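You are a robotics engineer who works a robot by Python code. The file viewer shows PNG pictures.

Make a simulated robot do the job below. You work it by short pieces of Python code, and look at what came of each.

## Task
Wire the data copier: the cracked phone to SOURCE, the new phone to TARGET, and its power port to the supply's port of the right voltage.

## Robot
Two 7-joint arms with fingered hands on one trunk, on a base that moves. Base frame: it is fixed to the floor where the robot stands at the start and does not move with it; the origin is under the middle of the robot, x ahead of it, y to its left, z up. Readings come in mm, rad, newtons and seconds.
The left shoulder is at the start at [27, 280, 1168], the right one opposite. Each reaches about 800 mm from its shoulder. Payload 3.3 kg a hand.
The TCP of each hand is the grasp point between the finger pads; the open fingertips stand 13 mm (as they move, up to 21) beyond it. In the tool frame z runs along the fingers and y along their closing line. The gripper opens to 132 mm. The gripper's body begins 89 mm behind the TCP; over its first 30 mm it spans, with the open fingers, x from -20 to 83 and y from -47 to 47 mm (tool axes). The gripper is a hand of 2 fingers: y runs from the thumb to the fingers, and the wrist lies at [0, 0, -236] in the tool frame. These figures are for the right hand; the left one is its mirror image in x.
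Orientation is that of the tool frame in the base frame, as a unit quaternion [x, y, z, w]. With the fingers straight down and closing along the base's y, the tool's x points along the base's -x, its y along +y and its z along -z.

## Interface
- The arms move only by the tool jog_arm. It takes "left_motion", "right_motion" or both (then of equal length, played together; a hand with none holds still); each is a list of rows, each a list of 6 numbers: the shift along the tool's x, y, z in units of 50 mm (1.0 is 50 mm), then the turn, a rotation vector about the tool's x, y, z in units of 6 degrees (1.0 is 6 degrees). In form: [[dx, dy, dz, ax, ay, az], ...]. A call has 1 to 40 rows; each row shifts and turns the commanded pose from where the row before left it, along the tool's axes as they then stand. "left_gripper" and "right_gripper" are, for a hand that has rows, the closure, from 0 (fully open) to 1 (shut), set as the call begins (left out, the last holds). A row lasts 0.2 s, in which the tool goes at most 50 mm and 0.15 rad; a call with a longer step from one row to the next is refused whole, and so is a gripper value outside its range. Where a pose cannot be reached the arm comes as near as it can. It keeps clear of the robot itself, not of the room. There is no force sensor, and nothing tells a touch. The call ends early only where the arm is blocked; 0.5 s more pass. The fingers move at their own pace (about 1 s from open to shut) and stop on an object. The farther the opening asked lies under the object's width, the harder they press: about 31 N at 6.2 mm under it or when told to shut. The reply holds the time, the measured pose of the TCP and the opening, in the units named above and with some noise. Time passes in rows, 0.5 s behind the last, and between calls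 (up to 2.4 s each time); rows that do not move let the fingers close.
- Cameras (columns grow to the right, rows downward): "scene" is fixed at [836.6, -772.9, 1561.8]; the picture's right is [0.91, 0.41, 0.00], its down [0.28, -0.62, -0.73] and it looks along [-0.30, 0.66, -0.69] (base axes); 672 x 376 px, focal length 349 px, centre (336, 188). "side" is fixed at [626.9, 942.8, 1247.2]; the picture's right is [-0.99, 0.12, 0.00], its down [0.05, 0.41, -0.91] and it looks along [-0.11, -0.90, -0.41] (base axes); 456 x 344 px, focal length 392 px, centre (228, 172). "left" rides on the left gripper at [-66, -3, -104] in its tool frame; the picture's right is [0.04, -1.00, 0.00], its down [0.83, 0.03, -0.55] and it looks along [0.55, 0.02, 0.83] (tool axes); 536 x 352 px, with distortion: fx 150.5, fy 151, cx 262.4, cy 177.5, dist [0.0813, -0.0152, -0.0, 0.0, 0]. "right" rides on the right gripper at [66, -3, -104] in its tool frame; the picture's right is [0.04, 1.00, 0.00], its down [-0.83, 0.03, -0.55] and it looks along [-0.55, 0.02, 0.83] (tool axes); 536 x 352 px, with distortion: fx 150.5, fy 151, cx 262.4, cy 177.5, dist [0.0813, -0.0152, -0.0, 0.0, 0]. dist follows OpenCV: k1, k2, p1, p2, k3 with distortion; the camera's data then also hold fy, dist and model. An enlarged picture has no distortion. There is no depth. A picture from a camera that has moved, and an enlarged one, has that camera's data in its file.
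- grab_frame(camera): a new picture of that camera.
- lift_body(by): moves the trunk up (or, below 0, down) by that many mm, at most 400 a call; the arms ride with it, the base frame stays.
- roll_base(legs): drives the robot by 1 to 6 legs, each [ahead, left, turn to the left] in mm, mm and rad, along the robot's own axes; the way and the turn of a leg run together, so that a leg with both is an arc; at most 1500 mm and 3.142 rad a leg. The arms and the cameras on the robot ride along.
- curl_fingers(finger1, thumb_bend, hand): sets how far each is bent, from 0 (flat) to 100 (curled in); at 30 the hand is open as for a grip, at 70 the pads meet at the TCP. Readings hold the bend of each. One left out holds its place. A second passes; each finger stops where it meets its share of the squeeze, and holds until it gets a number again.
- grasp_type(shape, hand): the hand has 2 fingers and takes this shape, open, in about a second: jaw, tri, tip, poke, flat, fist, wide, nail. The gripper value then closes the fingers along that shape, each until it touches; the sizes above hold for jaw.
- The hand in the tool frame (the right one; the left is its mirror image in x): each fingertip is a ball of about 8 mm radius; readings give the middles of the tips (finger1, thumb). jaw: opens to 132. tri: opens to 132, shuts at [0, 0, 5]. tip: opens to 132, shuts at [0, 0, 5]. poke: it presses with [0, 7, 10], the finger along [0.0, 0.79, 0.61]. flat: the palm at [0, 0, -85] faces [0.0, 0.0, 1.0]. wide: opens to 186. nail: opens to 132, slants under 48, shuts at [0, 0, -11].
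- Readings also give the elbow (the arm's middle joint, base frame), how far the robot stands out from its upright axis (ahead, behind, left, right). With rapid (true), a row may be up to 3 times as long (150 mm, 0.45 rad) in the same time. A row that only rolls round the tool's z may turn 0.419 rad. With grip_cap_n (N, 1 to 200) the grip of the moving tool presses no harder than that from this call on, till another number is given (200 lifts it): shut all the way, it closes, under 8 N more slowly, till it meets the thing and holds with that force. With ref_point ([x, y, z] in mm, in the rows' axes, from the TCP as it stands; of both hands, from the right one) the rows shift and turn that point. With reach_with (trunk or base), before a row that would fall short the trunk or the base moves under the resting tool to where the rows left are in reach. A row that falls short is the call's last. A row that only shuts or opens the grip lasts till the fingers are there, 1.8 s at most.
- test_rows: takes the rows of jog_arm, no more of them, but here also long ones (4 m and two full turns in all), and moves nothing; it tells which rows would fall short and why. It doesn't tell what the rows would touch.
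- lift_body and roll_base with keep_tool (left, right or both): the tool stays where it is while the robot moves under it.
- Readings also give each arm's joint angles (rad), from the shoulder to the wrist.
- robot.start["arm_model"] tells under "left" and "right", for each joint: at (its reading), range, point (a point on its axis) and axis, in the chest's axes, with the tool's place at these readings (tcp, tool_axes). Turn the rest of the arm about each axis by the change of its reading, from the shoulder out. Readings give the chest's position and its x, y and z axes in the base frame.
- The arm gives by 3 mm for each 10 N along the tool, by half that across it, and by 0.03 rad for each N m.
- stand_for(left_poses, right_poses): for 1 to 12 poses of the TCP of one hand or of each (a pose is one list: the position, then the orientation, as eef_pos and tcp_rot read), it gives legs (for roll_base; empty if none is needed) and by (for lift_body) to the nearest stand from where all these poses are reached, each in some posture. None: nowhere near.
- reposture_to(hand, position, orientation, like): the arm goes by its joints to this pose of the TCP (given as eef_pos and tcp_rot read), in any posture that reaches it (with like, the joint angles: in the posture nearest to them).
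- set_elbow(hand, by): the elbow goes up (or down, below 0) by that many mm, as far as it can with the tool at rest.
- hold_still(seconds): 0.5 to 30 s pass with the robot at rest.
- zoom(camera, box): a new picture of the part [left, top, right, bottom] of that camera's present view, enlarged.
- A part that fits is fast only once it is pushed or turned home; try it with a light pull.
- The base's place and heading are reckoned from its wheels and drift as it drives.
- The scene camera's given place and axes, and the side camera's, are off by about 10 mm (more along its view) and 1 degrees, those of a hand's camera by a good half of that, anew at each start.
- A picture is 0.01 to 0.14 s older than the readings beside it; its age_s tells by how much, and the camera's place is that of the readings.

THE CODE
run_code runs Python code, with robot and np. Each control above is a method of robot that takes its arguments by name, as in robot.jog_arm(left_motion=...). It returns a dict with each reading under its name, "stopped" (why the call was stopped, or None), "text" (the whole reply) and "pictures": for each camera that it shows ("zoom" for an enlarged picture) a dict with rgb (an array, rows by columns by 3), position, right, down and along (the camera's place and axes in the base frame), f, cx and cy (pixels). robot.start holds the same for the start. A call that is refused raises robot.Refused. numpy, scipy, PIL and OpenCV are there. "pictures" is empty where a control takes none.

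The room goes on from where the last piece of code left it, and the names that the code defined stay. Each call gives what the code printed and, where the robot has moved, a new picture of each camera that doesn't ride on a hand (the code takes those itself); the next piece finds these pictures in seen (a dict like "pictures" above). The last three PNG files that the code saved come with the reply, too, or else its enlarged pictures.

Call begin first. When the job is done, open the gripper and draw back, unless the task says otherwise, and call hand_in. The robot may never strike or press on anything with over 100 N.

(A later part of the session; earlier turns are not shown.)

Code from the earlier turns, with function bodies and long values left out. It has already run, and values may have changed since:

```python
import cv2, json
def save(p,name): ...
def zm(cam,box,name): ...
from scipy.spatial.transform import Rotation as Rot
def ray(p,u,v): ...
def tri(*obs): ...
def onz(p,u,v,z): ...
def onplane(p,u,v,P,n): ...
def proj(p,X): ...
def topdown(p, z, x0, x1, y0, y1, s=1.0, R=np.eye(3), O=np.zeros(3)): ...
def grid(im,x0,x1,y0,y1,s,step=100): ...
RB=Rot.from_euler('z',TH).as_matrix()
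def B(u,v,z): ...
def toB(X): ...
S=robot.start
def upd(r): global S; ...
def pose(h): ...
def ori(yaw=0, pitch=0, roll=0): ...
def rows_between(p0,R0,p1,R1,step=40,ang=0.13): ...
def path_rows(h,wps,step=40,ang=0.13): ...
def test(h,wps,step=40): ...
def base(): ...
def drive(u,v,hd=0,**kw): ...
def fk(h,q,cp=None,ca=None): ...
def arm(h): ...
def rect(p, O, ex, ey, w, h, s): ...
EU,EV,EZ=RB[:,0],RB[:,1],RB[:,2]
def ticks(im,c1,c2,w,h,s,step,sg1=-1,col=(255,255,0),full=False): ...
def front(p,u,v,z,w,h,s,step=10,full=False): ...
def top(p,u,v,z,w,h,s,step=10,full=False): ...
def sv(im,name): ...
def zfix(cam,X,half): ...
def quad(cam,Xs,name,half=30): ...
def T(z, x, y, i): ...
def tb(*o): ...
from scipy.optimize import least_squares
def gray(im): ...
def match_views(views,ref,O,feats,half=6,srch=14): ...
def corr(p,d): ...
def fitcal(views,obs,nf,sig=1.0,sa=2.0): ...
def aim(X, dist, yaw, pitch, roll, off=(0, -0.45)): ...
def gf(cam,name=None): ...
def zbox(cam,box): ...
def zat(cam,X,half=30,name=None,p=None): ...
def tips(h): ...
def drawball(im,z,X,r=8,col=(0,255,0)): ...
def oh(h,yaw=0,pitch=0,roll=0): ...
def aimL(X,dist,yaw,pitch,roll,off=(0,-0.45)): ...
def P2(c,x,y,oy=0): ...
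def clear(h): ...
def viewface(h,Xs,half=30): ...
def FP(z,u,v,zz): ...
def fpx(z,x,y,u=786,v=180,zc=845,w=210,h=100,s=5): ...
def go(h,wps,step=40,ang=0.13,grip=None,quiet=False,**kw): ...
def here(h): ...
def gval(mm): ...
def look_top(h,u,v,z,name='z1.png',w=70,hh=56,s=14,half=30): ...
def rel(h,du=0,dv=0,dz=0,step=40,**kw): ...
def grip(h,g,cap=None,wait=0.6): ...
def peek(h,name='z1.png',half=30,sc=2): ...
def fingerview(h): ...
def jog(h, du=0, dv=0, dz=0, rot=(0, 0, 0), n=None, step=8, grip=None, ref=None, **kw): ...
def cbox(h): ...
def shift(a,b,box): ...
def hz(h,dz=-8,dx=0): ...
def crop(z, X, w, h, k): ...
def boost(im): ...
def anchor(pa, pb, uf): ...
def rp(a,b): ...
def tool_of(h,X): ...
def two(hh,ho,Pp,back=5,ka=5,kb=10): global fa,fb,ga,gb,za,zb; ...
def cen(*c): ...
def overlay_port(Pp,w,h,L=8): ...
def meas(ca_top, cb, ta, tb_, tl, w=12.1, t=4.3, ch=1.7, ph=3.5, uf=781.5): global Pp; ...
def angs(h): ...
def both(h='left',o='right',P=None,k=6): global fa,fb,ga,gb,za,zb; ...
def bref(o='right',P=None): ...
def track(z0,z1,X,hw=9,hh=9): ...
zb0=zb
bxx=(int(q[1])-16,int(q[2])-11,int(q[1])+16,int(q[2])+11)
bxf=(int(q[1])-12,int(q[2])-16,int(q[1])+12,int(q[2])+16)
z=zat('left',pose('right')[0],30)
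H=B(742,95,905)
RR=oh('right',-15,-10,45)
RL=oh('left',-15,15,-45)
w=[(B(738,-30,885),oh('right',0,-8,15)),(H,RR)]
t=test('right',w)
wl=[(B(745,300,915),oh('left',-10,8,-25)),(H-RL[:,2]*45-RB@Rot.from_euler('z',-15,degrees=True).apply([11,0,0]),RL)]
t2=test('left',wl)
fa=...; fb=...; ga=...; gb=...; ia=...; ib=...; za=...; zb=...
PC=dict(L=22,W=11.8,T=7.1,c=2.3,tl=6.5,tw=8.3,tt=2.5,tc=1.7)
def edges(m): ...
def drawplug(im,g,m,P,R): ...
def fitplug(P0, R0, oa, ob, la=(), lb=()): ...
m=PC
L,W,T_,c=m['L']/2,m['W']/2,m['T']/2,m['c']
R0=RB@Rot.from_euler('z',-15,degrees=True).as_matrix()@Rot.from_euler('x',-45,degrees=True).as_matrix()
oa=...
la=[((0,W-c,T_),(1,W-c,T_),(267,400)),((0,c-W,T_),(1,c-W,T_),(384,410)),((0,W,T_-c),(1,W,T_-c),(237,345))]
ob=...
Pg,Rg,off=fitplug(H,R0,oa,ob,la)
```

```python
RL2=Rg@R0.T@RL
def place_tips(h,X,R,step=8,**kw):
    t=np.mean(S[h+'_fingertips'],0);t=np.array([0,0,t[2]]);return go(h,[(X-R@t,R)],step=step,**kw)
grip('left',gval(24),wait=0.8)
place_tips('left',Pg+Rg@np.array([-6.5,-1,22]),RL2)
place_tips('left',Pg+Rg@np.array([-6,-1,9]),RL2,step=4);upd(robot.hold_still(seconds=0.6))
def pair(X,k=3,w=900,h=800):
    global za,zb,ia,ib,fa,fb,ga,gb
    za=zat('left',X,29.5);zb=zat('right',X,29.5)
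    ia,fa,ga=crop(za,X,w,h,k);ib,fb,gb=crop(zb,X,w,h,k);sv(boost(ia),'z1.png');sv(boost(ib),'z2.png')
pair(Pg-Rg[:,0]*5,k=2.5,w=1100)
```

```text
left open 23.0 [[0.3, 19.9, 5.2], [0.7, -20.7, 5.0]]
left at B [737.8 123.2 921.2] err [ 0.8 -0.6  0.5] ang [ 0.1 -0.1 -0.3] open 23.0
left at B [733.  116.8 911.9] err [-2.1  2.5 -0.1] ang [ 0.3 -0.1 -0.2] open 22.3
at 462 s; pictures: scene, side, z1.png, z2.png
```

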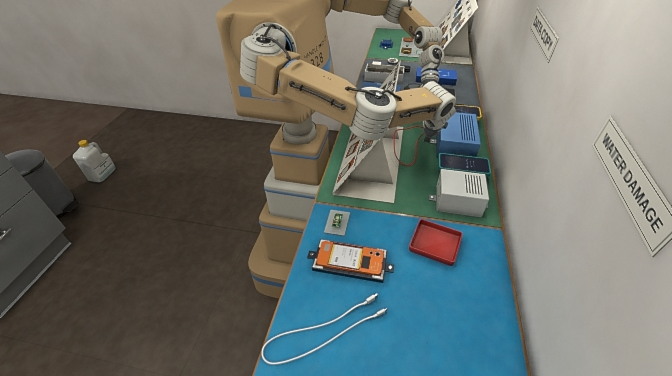

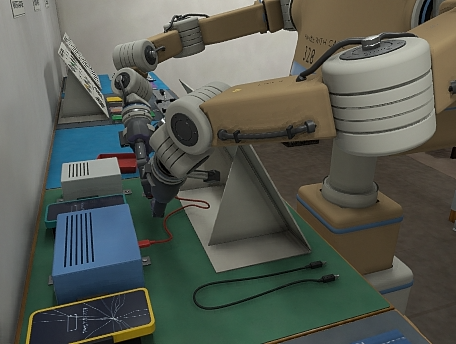

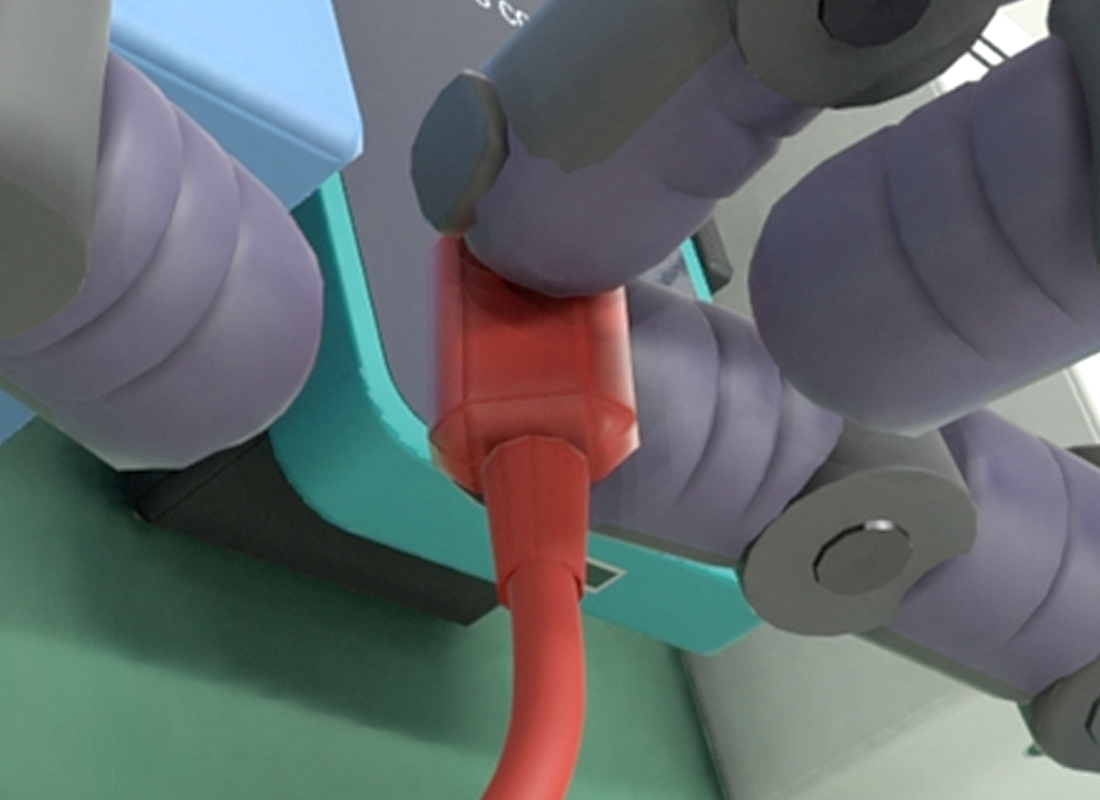

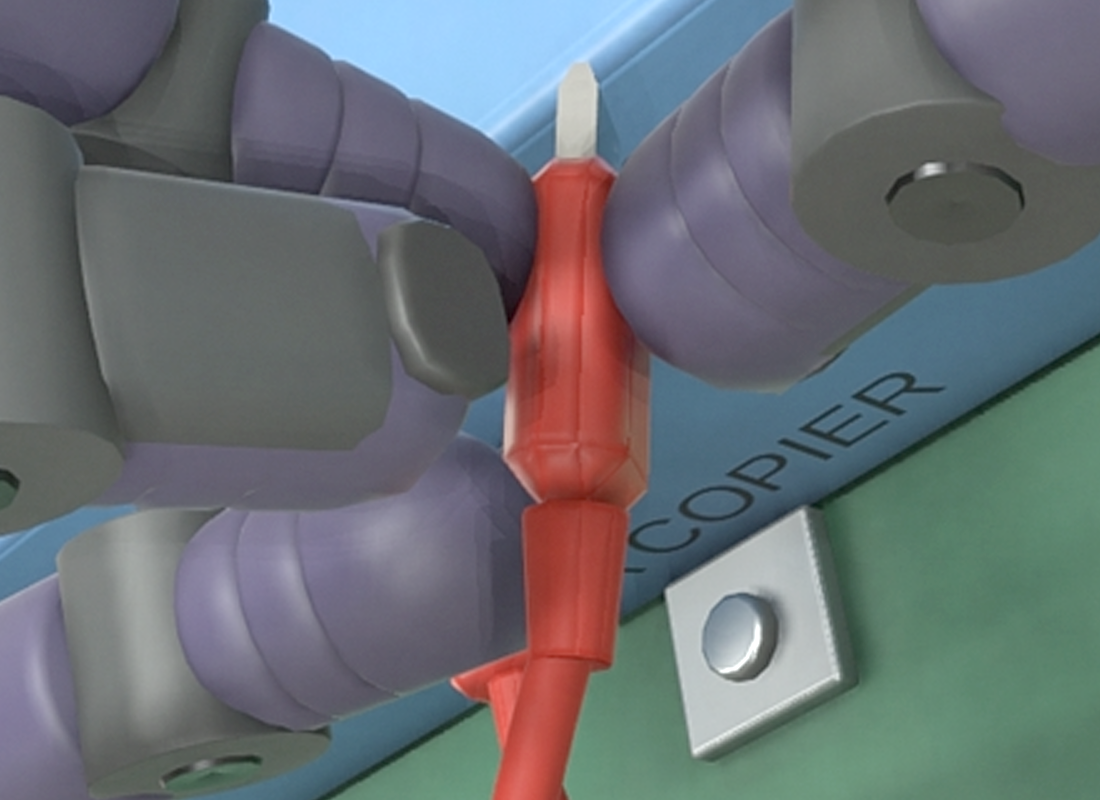

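```python
PC=dict(L=22,W=12.4,T=7.2,c=2.35,tl=6.5,tw=8.3,tt=2.5,tc=1.7)
m=PC;L,W,T_,c=m['L']/2,m['W']/2,m['T']/2,m['c']
oa=[((-(L-c),W-c,T_),(466,403)),((-(L-c),-(W-c),T_),(590,398)),((-(L-c),W,-(T_-c)),(430,455)),((-(L-c),-W,-(T_-c)),(639,447))]
la=[((0,W-c,T_),(1,W-c,T_),(465,280)),((0,c-W,T_),(1,c-W,T_),(586,305)),((0,W,T_-c),(1,W,T_-c),(431,260)),((0,-W,T_-c),(1,-W,T_-c),(624,295))]
ob=[((-(L-c),-W,T_-c),(541,444)),((-(L-c),-W,c-T_),(578,445)),((L,-4.15,1.25),(558,160)),((L,-4.15,-1.25),(596,160)),((-(L-c),c-W,-T_),(629,455)),((-(L-c),c-W,T_),(502,455)),((-(L-c),W-c,-T_),(646,495)),((L+4.8,-4.15,1.25),(560,86)),((L+4.8,-4.15,-1.25),(599,85))]
Pg,Rg,off=fitplug(Pg,R0,oa,ob,la)
def drawballg(im,g,z,X,r=8):
    dd=X-z['position'];dd/=np.linalg.norm(dd);a=np.cross(dd,[0,0,1]);a/=np.linalg.norm(a);b=np.cross(dd,a)
    for t in np.linspace(0,2*np.pi,50): cv2.circle(im,tuple(g(X+r*(a*np.cos(t)+b*np.sin(t))).round().astype(int).tolist()),1,(0,255,0),-1)
A_=drawplug(boost(ia),ga,m,Pg,Rg);B_=drawplug(boost(ib),gb,m,Pg+off,Rg)
for t in tips('left'): drawballg(A_,ga,za,t);drawballg(B_,gb,zb,t+off)
sv(np.vstack([A_[100:600],B_[30:730]]),'z1.png')
print('right tips in plug frame',[(Rg.T@(t-Pg-off)).round(1) for t in tips('right')])
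print('left tips in plug frame',[(Rg.T@(t-Pg)).round(1) for t in tips('left')])
```

```text
rms px 2.8 rot deg (roll,pitch,yaw) [-5.4 -1.4 -1.4] offB [-1.5  1.2 -1.4]
right tips in plug frame [array([ 5.4, -5.4,  8.2]), array([  5.1,  -4.5, -10.9])]
left tips in plug frame [array([ -9.6, -21.3,  10.8]), array([-9.6, 19.2, 13. ])]
at 462 s; pictures: z1.png
```

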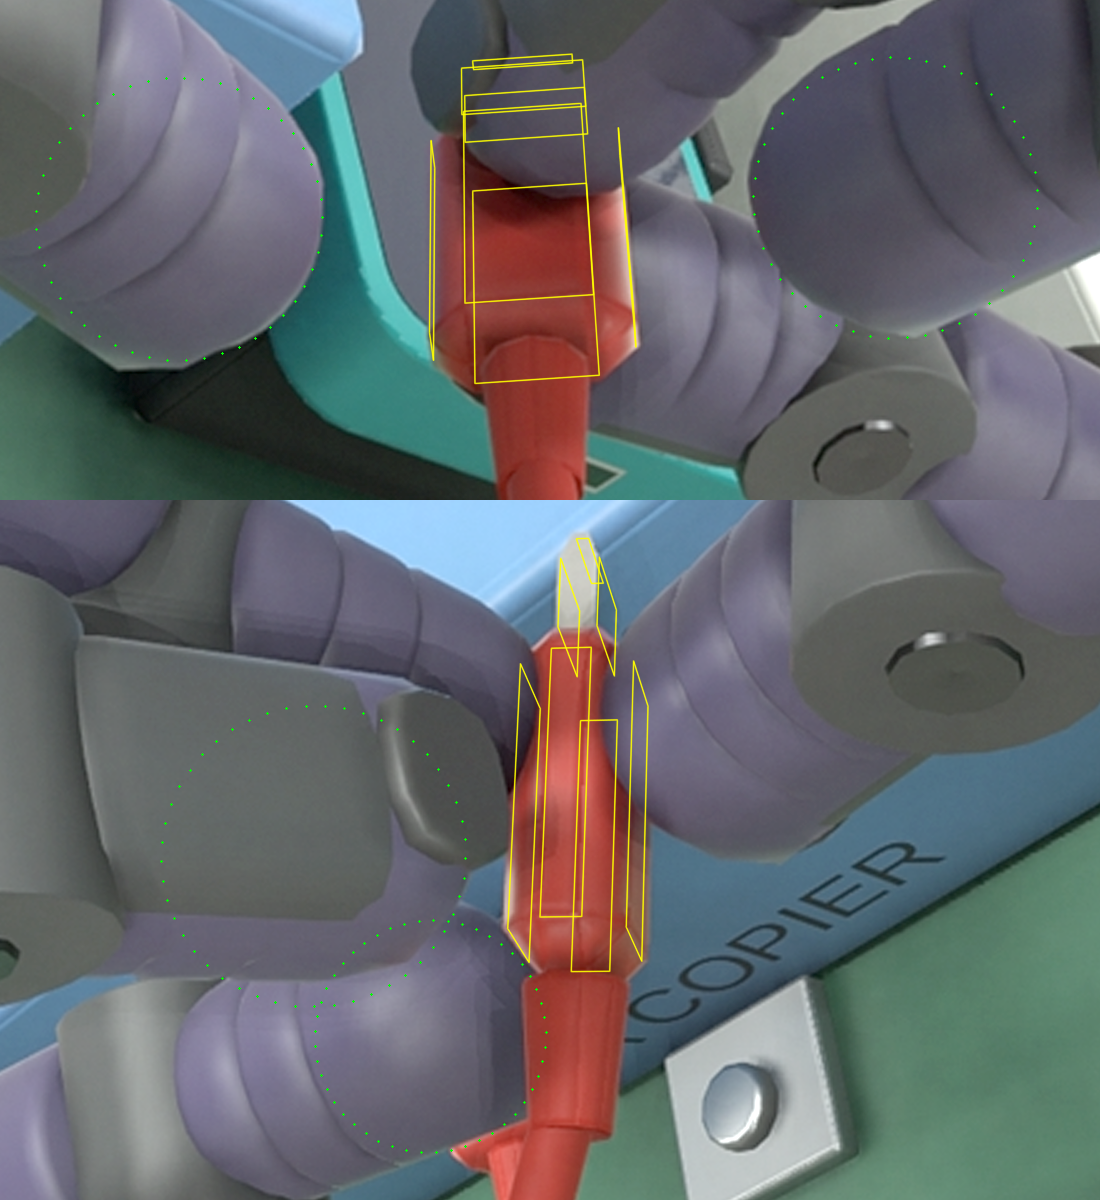

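```python
dv_=toB(Rg@np.array([3.5,1,-11.5]));rv=toB(Rg[:,0])*-3
jog('left',*dv_,rot=rv,ref=[0,0,5],step=3);upd(robot.hold_still(seconds=0.6))
pair(Pg-Rg[:,0]*5,k=2.5,w=1100,h=700)
A_=drawplug(boost(ia),ga,m,Pg,Rg);B_=drawplug(boost(ib),gb,m,Pg+off,Rg)
for t in tips('left'): drawballg(A_,ga,za,t);drawballg(B_,gb,zb,t+off)
sv(A_,'z1.png');sv(B_,'z2.png');print('left tips in plug frame',[(Rg.T@(t-Pg)).round(1) for t in tips('left')])
```

```text
left tips in plug frame [array([ -4.9, -19.5,  -1.9]), array([-5.1, 21.1, -2.1])]
at 464 s; pictures: scene, side, z1.png, z2.png
```

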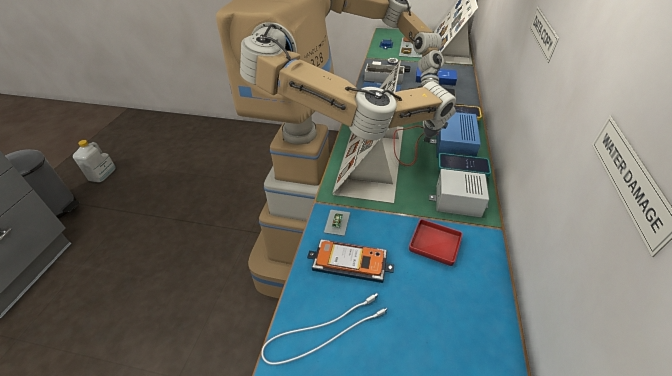

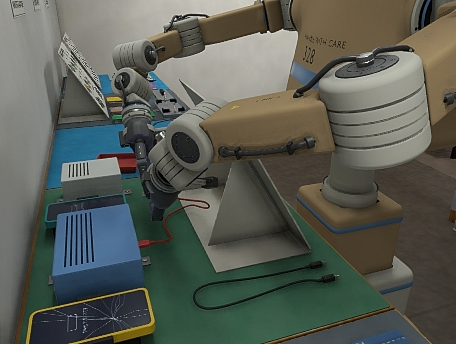

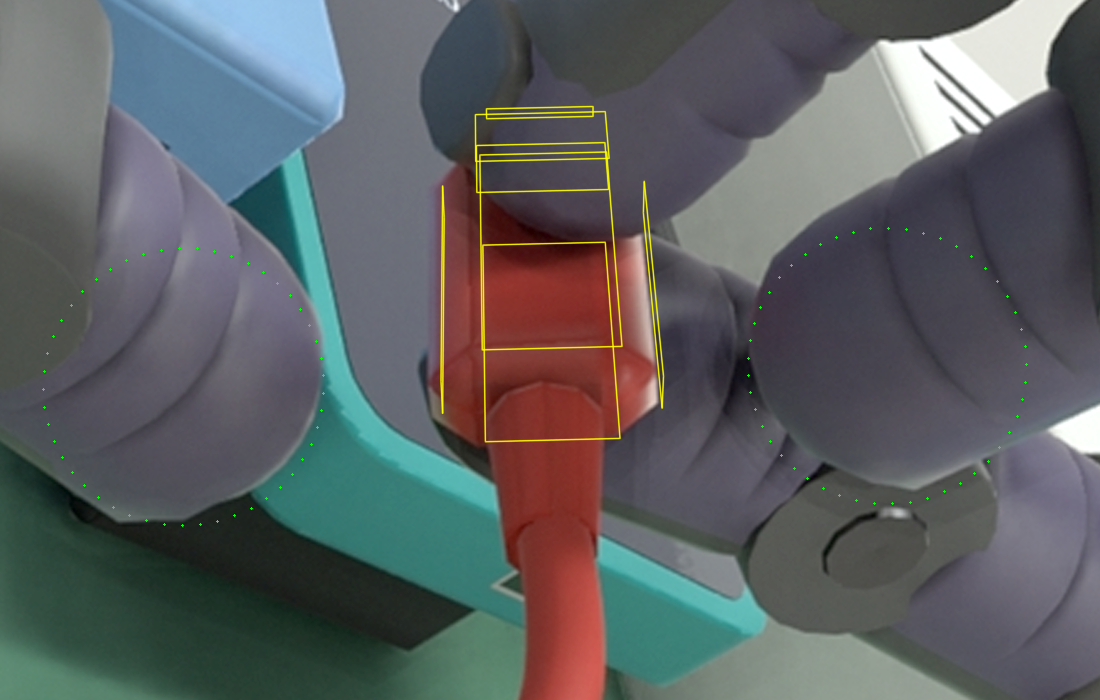

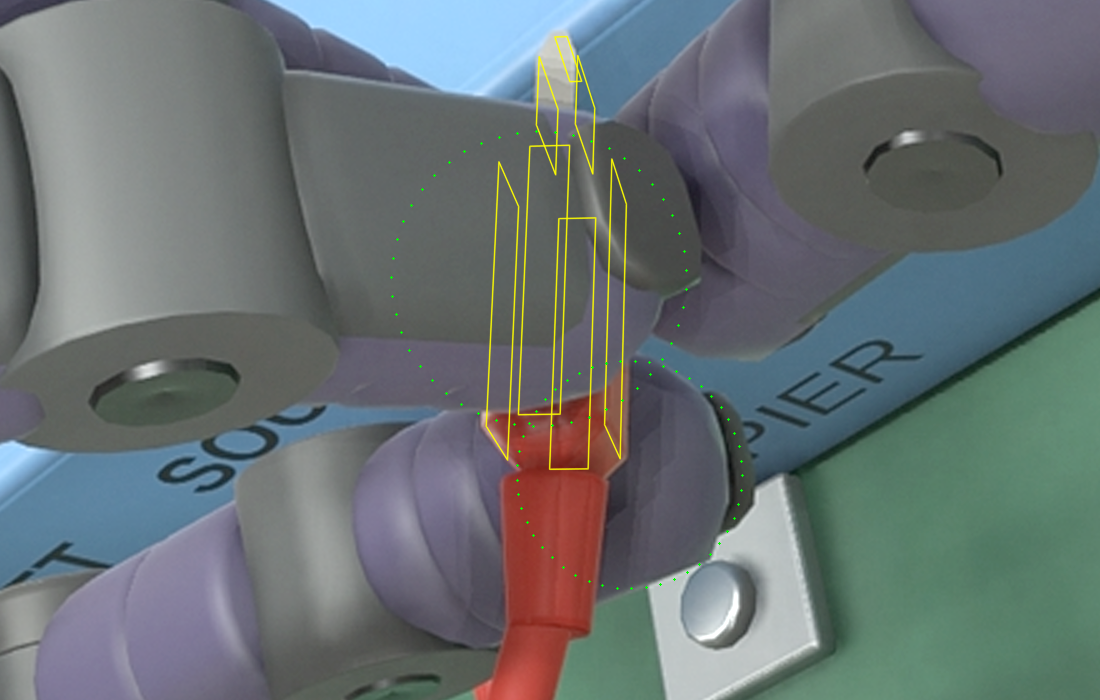

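```python
jog('left',*toB(Rg@np.array([0,0,0.6])))
grip('left',1,cap=20)
i1=hz('left',5)['rgb'][::-1,::-1];j1=hz('right',5)['rgb'][::-1,::-1]
if S['left_opening']>6:
    grip('right',gval(22),wait=0.6)
    jog('right',*toB(Rg@np.array([12,-22,0])),step=6)
    i2=hz('left',5)['rgb'][::-1,::-1];j2=zat('right',pose('left')[0],30)['rgb'][::-1,::-1]
    sv(boost(np.vstack([np.hstack([i1,j1]),np.hstack([i2,j2])])),'z1.png')
print(S['left_opening'],S['left_fingertips'])
```

```text
left open 7.6 [[-0.3, 12.3, 4.5], [-0.3, -10.1, 4.7]]
right open 23.2 [[0.1, 19.0, 4.7], [-0.6, -19.2, 3.6]]
7.5 [[-0.3, 12.3, 4.5], [-0.3, -10.1, 4.7]]
at 470 s; pictures: scene, side, z1.png
```

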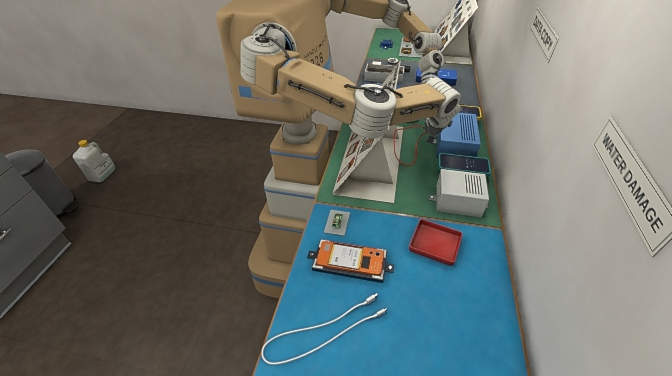

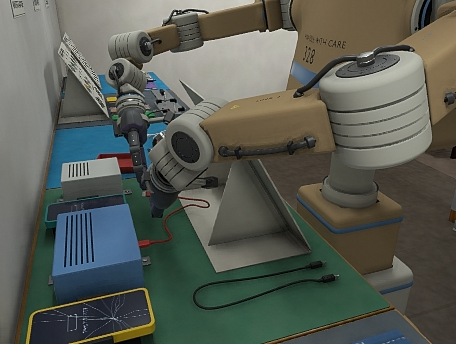

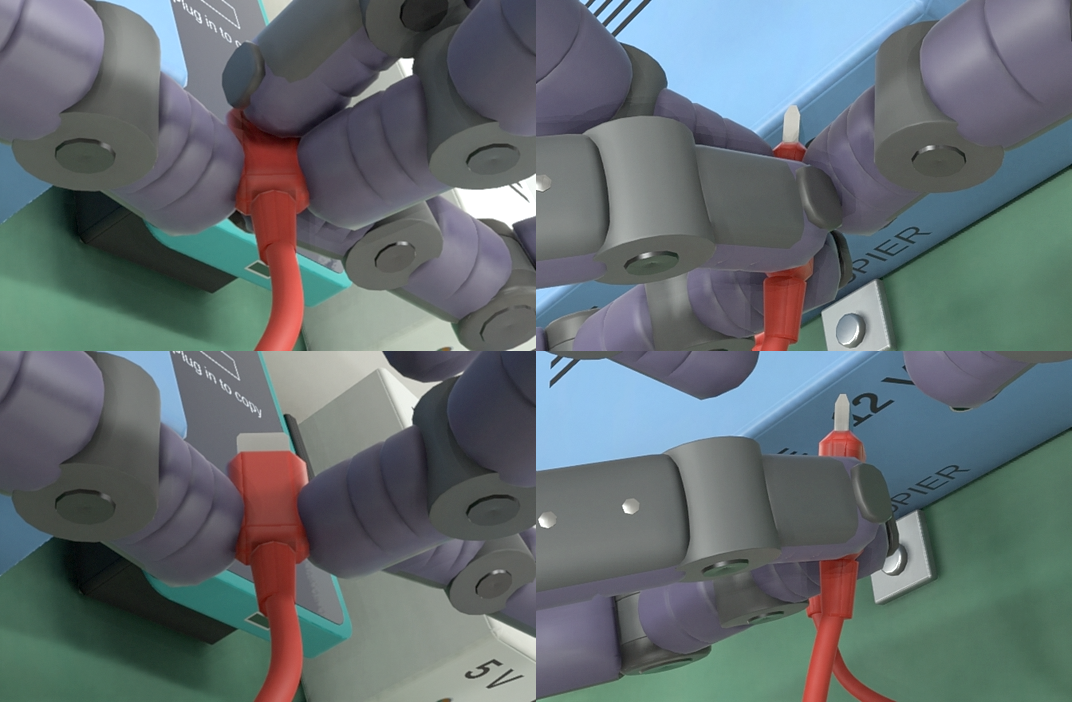

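```python
plugR=pose('left')[1].T@Rg   # plug axes in the left tool
go('right',[(B(745,20,945),oh('right',-10,-5,40))],step=15)
P,R=pose('left')
Rins=RB@plugR.T;print(np.degrees(RB.T@Rot.from_matrix(Rins@oh('left',0).T).as_rotvec()))
go('left',[(B(738,290,905),R)],step=12);clear('left')
go('left',[(B(740,341,880),oh('left',0,15))],step=12,ang=0.07);clear('left')
go('left',[(B(744,341,846),oh('left',0,15))],step=8);arm('left');clear('left')
w=[(B(735,20,925),oh('right',45,15,20)),(B(720,30,915),oh('right',88,25)),(B(720,95,885),oh('right',86,27))]
t=test('right',w);print(t)
if t.startswith('every'):
    for q in w: go('right',[q],step=20,grip=gval(44));clear('right')
upd(robot.hold_still(seconds=0.6))
Pp=B(781.5,341,839.5)
two('left','right',Pp,back=13,ka=3.4,kb=9)
```

```text
right at B [744.3  17.3 944.9] err [-0.7 -2.7 -0.1] ang [ 0.   0.  -0.3] open 23.2
[ -0.474 -14.7     0.7  ]
left at B [740.1 287.4 903. ] err [ 2.1 -2.6 -2. ] ang [-0.1  0.1 -0.2] open 8.1
 card clearance upper,fore,j5,wrist,hand [334, 260, 244, 205, 102] cam 123
left at B [740.2 341.3 880.8] err [0.2 0.3 0.8] ang [0.3 0.3 0. ] open 8.1
 card clearance upper,fore,j5,wrist,hand [303, 157, 114, 111, 113] cam 88
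left at B [742.4 341.6 846.5] err [-1.6  0.6  0.5] ang [-0.1 -0.1  0.1] open 8.1
left q [1.595, 0.538, -1.936, 1.639, -1.084, -0.257, 1.087] elbow [ 568.  503. 1218.] j5 [ 676.  350. 1147.] wrist [ 678.  341. 1077.] chest [ 287.   97. 1226.]
 card clearance upper,fore,j5,wrist,hand [291, 138, 108, 108, 112] cam 89
every row is in reach
right fingertips at the last pose, as now bent (base frame): [[664.0, 246.0, 882.0], [703.0, 251.0, 883.0]]
right at B [734.3  22.5 926.1] err [-0.7  2.5  1.1] ang [0.  0.  0.5] open 44.7
 card clearance upper,fore,j5,wrist,hand [188, 162, 147, 126, 93] cam 46
right at B [719.3  29.  915.1] err [-0.7 -1.   0.1] ang [ 0.   0.2 -0.2] open 44.7
 card clearance upper,fore,j5,wrist,hand [208, 148, 115, 97, 78] cam 81
right at B [721.9  93.6 885.4] err [ 1.9 -1.4  0.4] ang [-0.2 -0.2 -0.2] open 44.7
 card clearance upper,fore,j5,wrist,hand [164, 120, 97, 91, 76] cam 74
at 487 s; pictures: scene, side, z1.png, z2.png
```

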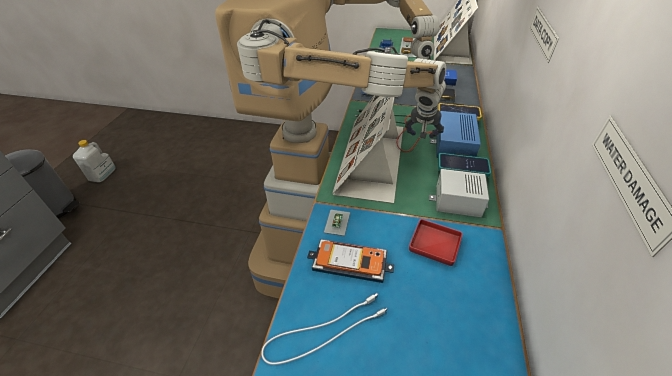

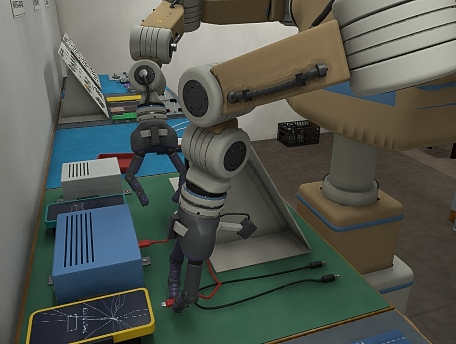

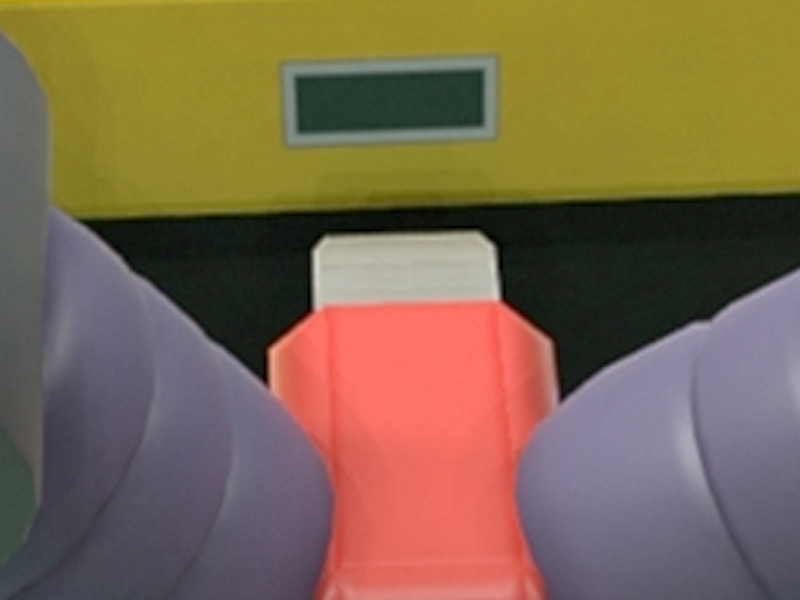

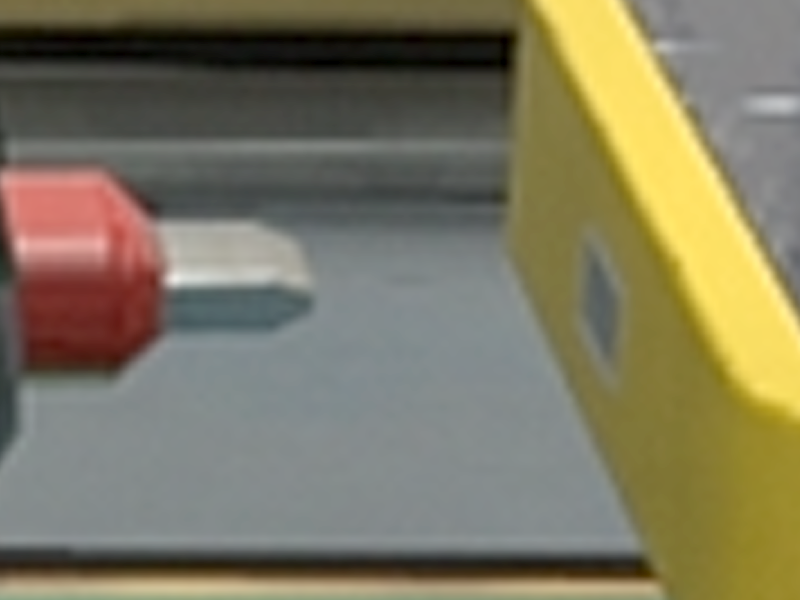

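```python
KC=dict(w=8.3,t=2.5,ch=1.7,ph=2.6)
c=meas([(279,62),(499,54)],[(585,222),(628,283),(617,392),(578,325)],(497,247),(280,286),(311,252),**KC)
X1=rp((497,247),(280,286));X2=rp((311,252),(255,222))
print('port corners',np.round([toB(onplane(*fa(*q),Pp,EU)-Pp) for q in [(279,62),(499,54),(499,141),(284,149)]],2))
zt=X1[2]
e=[toB(onz(*fa(*q),zt+dz)) for q,dz in [((327,310),2.3),((337,565),2.3),((498,303),2.3),((520,560),2.3)]];dd=e[0]+e[2]-e[1]-e[3];yw=np.degrees(np.arctan2(dd[1],dd[0]));print('yaw',yw)
e=[toB(onplane(*fb(*q),X1,EV)) for q in [(20,378),(115,378),(168,287),(280,286)]];print(np.round(e,2))
tipT=tool_of('left',Pp+B(*c))
jog('left',du=-c[0]-4,dv=-c[1],dz=-c[2],rot=(0,0,-yw),ref=tipT,step=2);upd(robot.hold_still(seconds=0.6))
two('left','right',Pp,back=5,ka=6,kb=12)
```

```text
port [781.5 341.  842.2] tip centre rel (u,v,z) [-13.72  -0.22   0.88] res [0.0, 0.0] width 8.7 skew -0.04
[-15.44  -4.57   2.13] [0.0, 0.0]
[-15.77   4.13   2.46] [0.0, 0.0]
port corners [[ 0.    5.55  2.57]
 [-0.   -5.55  2.63]
 [ 0.   -5.57 -2.7 ]
 [ 0.    5.53 -2.76]]
yaw 0.13039321374858787
[[754.45 336.46 839.98]
 [758.79 336.46 840.03]
 [760.99 336.46 844.29]
 [766.08 336.46 844.4 ]]
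at 489 s; pictures: scene, side, z1.png, z2.png
```

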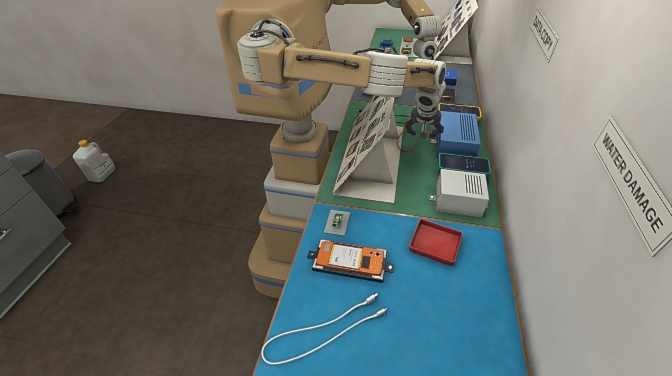

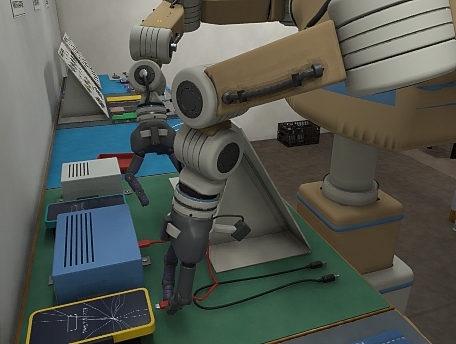

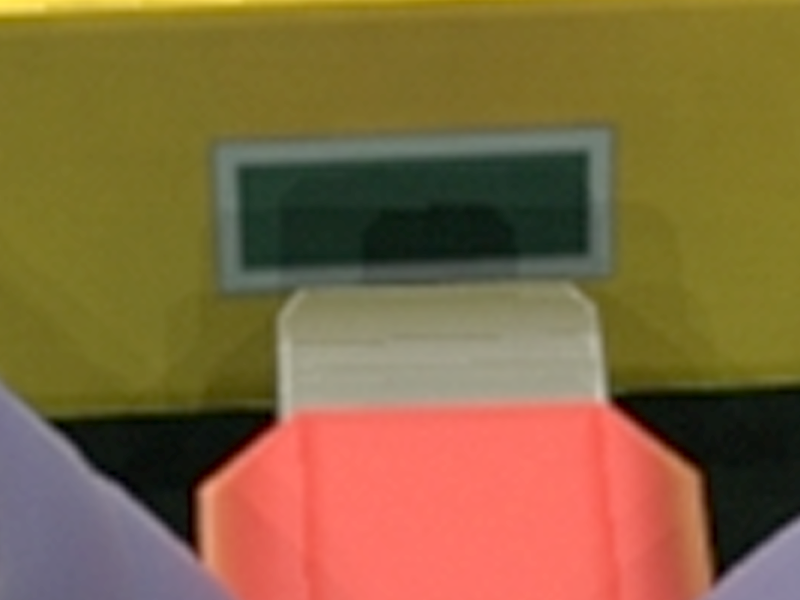

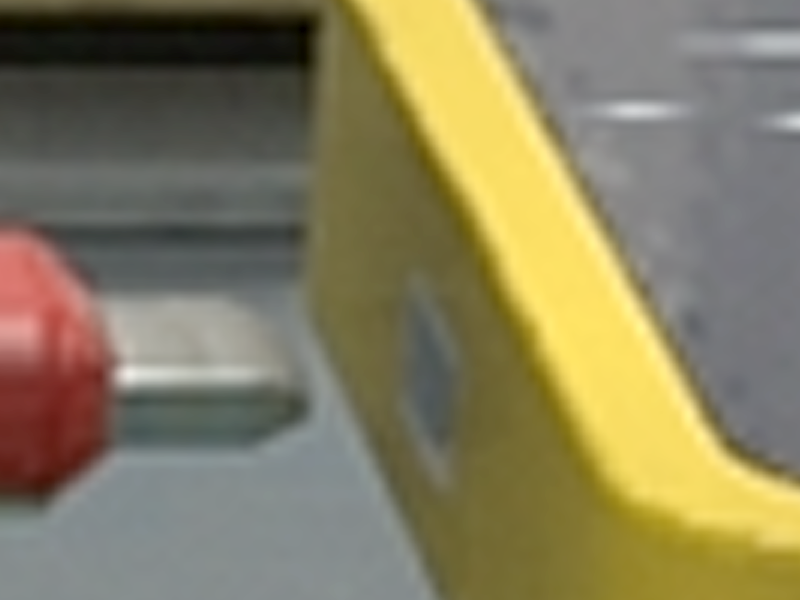

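```python
c=meas([(211,141),(618,125)],[(413,266),(465,350),(450,497),(400,410)],(596,312),(262,388),(277,320),**KC)
jog('left',du=-c[0]-1.2,dv=-c[1],dz=-c[2],step=1.2);upd(robot.hold_still(seconds=0.6))
two('left','right',Pp,back=3,ka=6,kb=12)
```

```text
port [781.5 340.4 841.5] tip centre rel (u,v,z) [-4.64 -0.3  -0.13] res [0.0, 0.0] width 8.46 skew -0.27
at 491 s; pictures: scene, side, z1.png, z2.png
```

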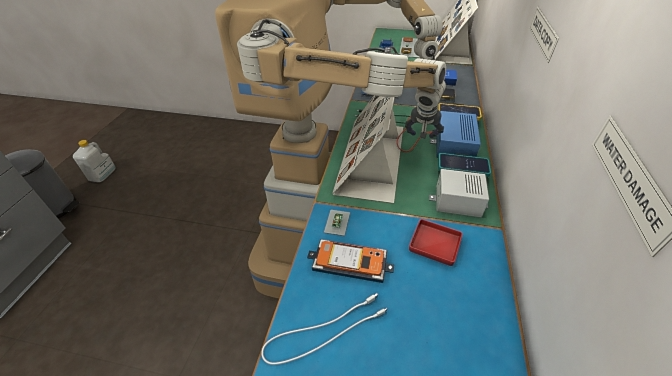

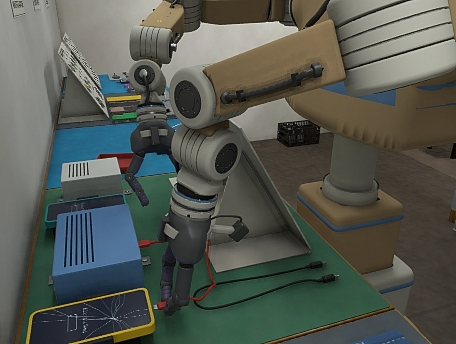

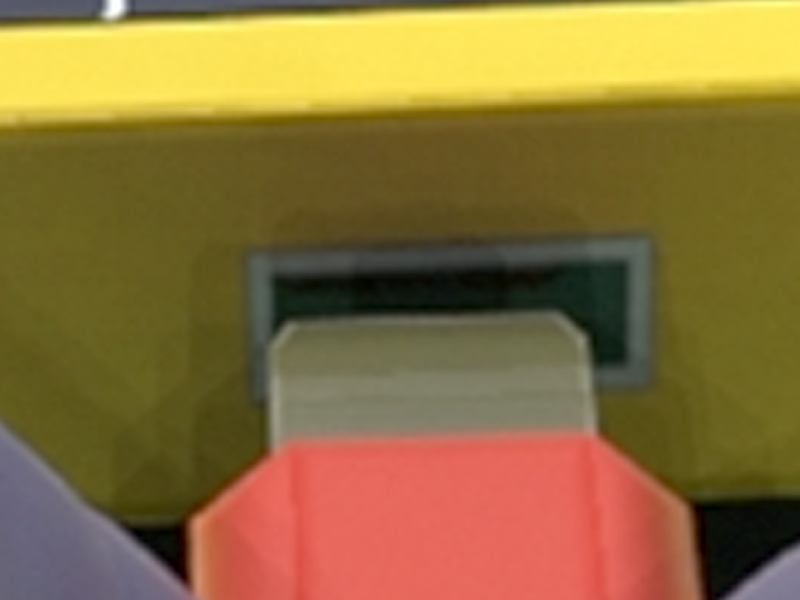

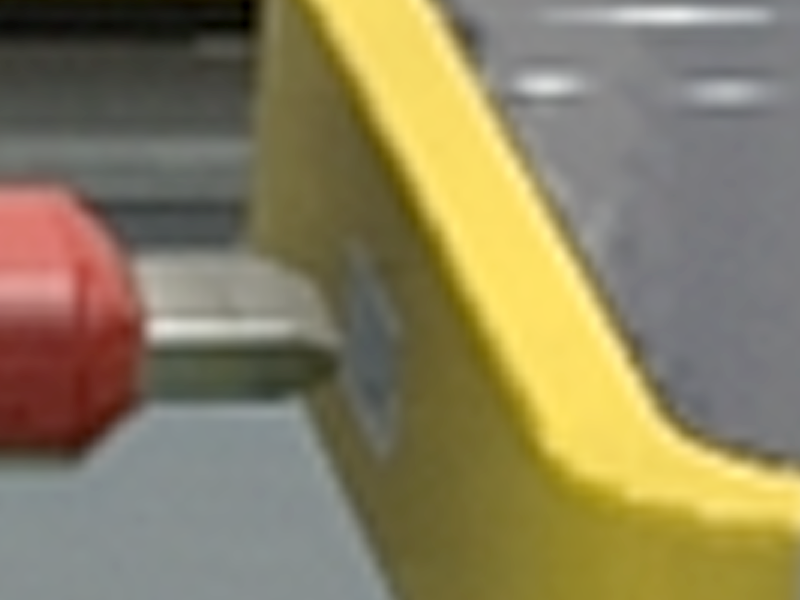

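```python
c=meas([(245,250),(656,234)],[(355,236),(407,320),(391,466),(342,380)],(586,338),(294,343),(269,347),**KC)
jog('left',du=0.5,dv=-c[1],dz=-c[2],step=1)
jog('left',du=4.5,step=1);upd(robot.hold_still(seconds=0.6))
both(k=8)
```

```text
port [781.5 338.9 838.6] tip centre rel (u,v,z) [-1.33  0.77  0.19] res [0.1, 0.1] width 8.53 skew -0.35
[760.028 340.712 845.   ] 7.5 [[0.1, 11.5, 4.4], [-0.4, -11.4, 4.2]] [ -0.22 -14.89  -0.48]
at 493 s; pictures: scene, side, z1.png, z2.png
```

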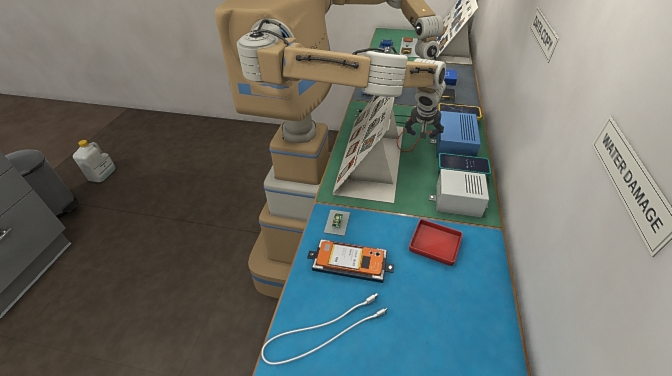

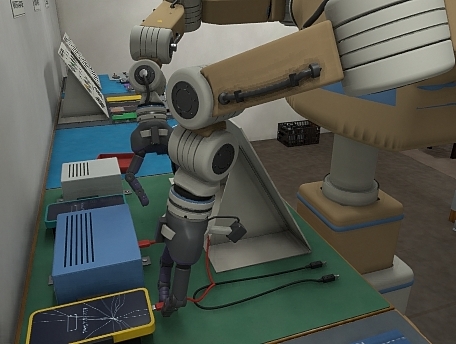

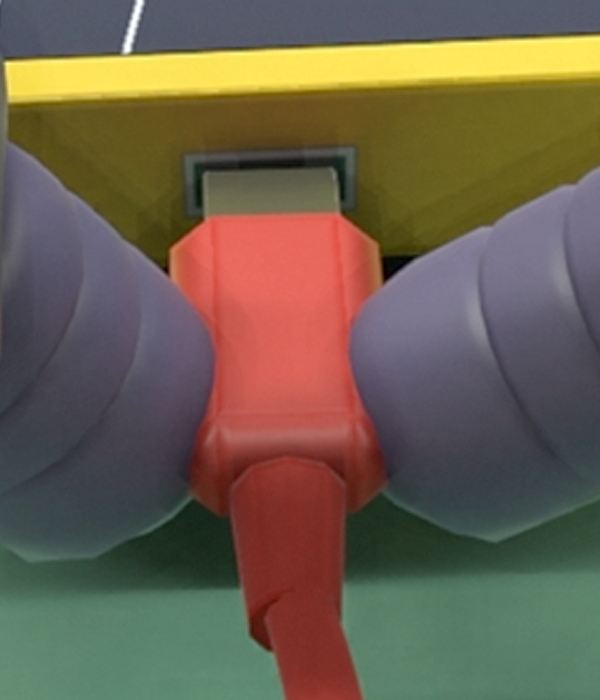

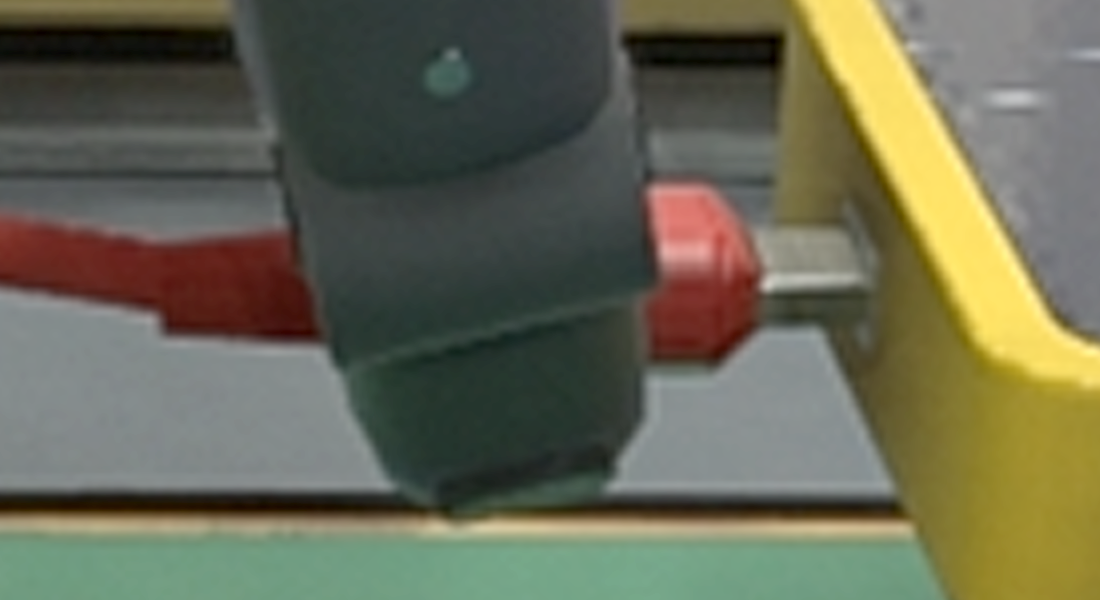

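```python
def push(h,o,plug_xy,face_xy,n,du=1.5,hw=(14,10),fw=(14,14),pxmm=None):
    global zb0,bxx,bxf,pm
    if plug_xy is not None:
        zb0=zb;q=fb(*plug_xy);bxx=(int(q[1])-hw[0],int(q[2])-hw[1],int(q[1])+hw[0],int(q[2])+hw[1])
        q=fb(*face_xy);bxf=(int(q[1])-fw[0],int(q[2])-fw[1],int(q[1])+fw[0],int(q[2])+fw[1])
        pm=proj(zb,Pp-EU*20)[0]-proj(zb,Pp-EU*21)[0]
    for i in range(n):
        jog(h,du=du,step=0.75);upd(robot.hold_still(seconds=0.6))
        z=bref(o);a=shift(zb0,z,bxx);b=shift(zb0,z,bxf);print(here(h).round(1),'plug',round((a[0]-b[0])/pm,2),a,b)
push('left','right',(190,280),(1000,330),5)
both(k=8)
```

```text
[761.8 341.9 845.5] plug 1.23 (-2.89, 2.08, 0.97) (0.07, -0.1, 1.0)
[760.7 341.7 844.3] plug 1.68 (-4.11, 1.02, 0.98) (-0.06, -0.01, 0.99)
[761.3 342.3 843.9] plug 2.04 (-4.95, 1.8, 0.96) (-0.03, -0.07, 0.99)
[761.5 342.2 844.1] plug 2.75 (-6.68, 0.21, 0.96) (-0.04, -0.05, 0.99)
[764.1 341.  844.3] plug 5.96 (-14.79, 2.15, 0.94) (-0.41, 0.4, 0.98)
[764.073 340.956 844.3  ] 7.3 [[0.1, 11.5, 4.4], [-0.4, -11.4, 4.2]] [ -0.19 -14.65  -0.5 ]
at 500 s; pictures: scene, side, z1.png, z2.png
```

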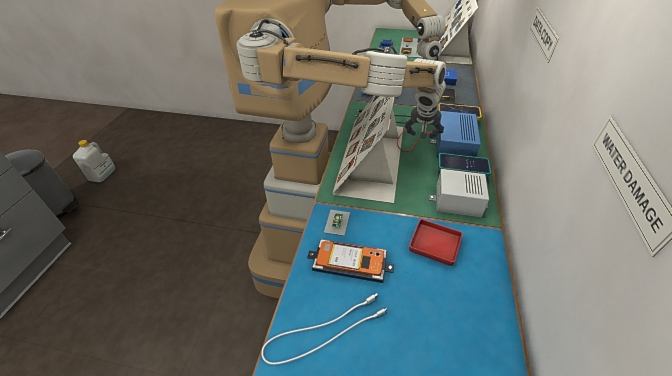

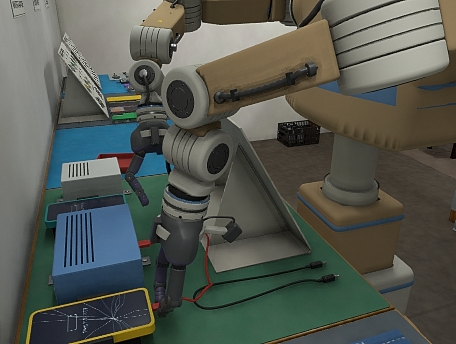

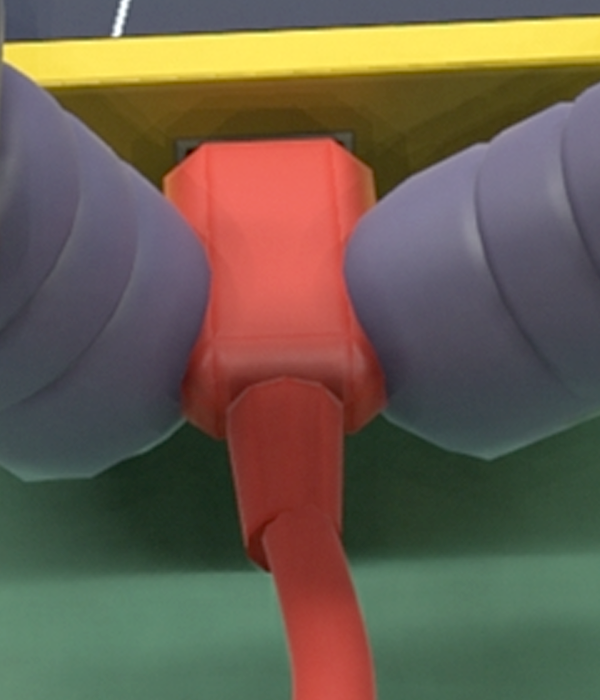

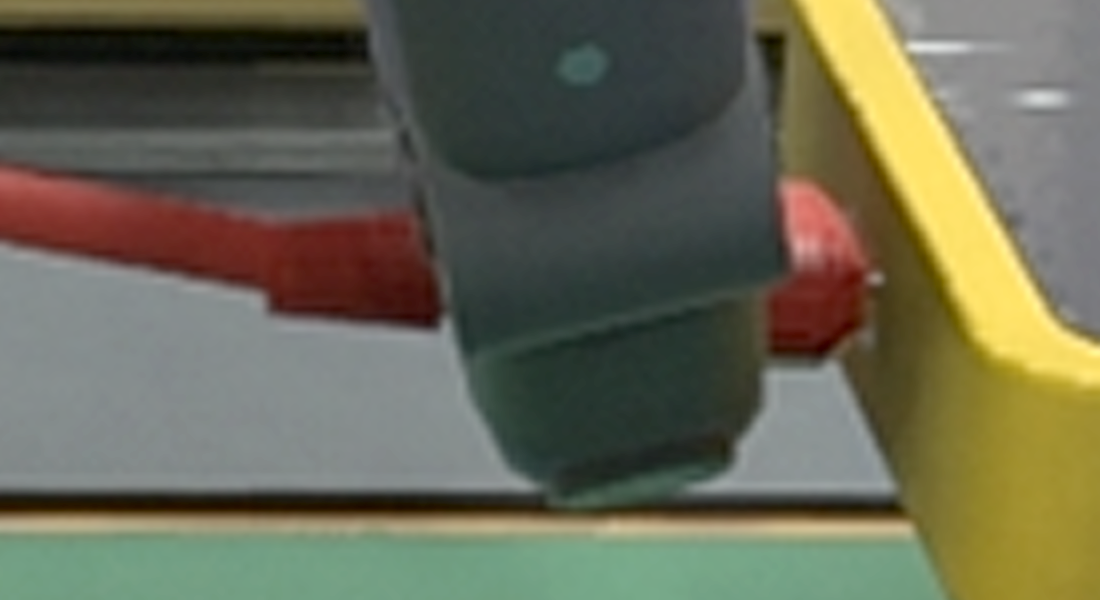

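```python
jog('left',dz=-0.6)
push('left','right',None,None,1)
jog('left',du=-3.5,step=1.5)
grip('left',gval(28),wait=0.6)
jog('left',dz=50,du=-10,step=8);upd(robot.hold_still(seconds=0.5))
both(k=8)
zs=zm('side',[90,230,300,344],'z3.png')
```

```text
[764.4 340.9 844. ] plug 5.72 (-14.09, 1.08, 0.98) (-0.3, 0.31, 0.98)
left open 28.0 [[0.3, 21.9, 4.8], [0.7, -23.6, 4.8]]
[756.965 341.687 896.2  ] 28.0 [[0.3, 21.9, 4.8], [0.7, -23.6, 4.8]] [ -0.24 -15.12  -0.48]
at 506 s; pictures: scene, side, z1.png, z2.png, z3.png
```

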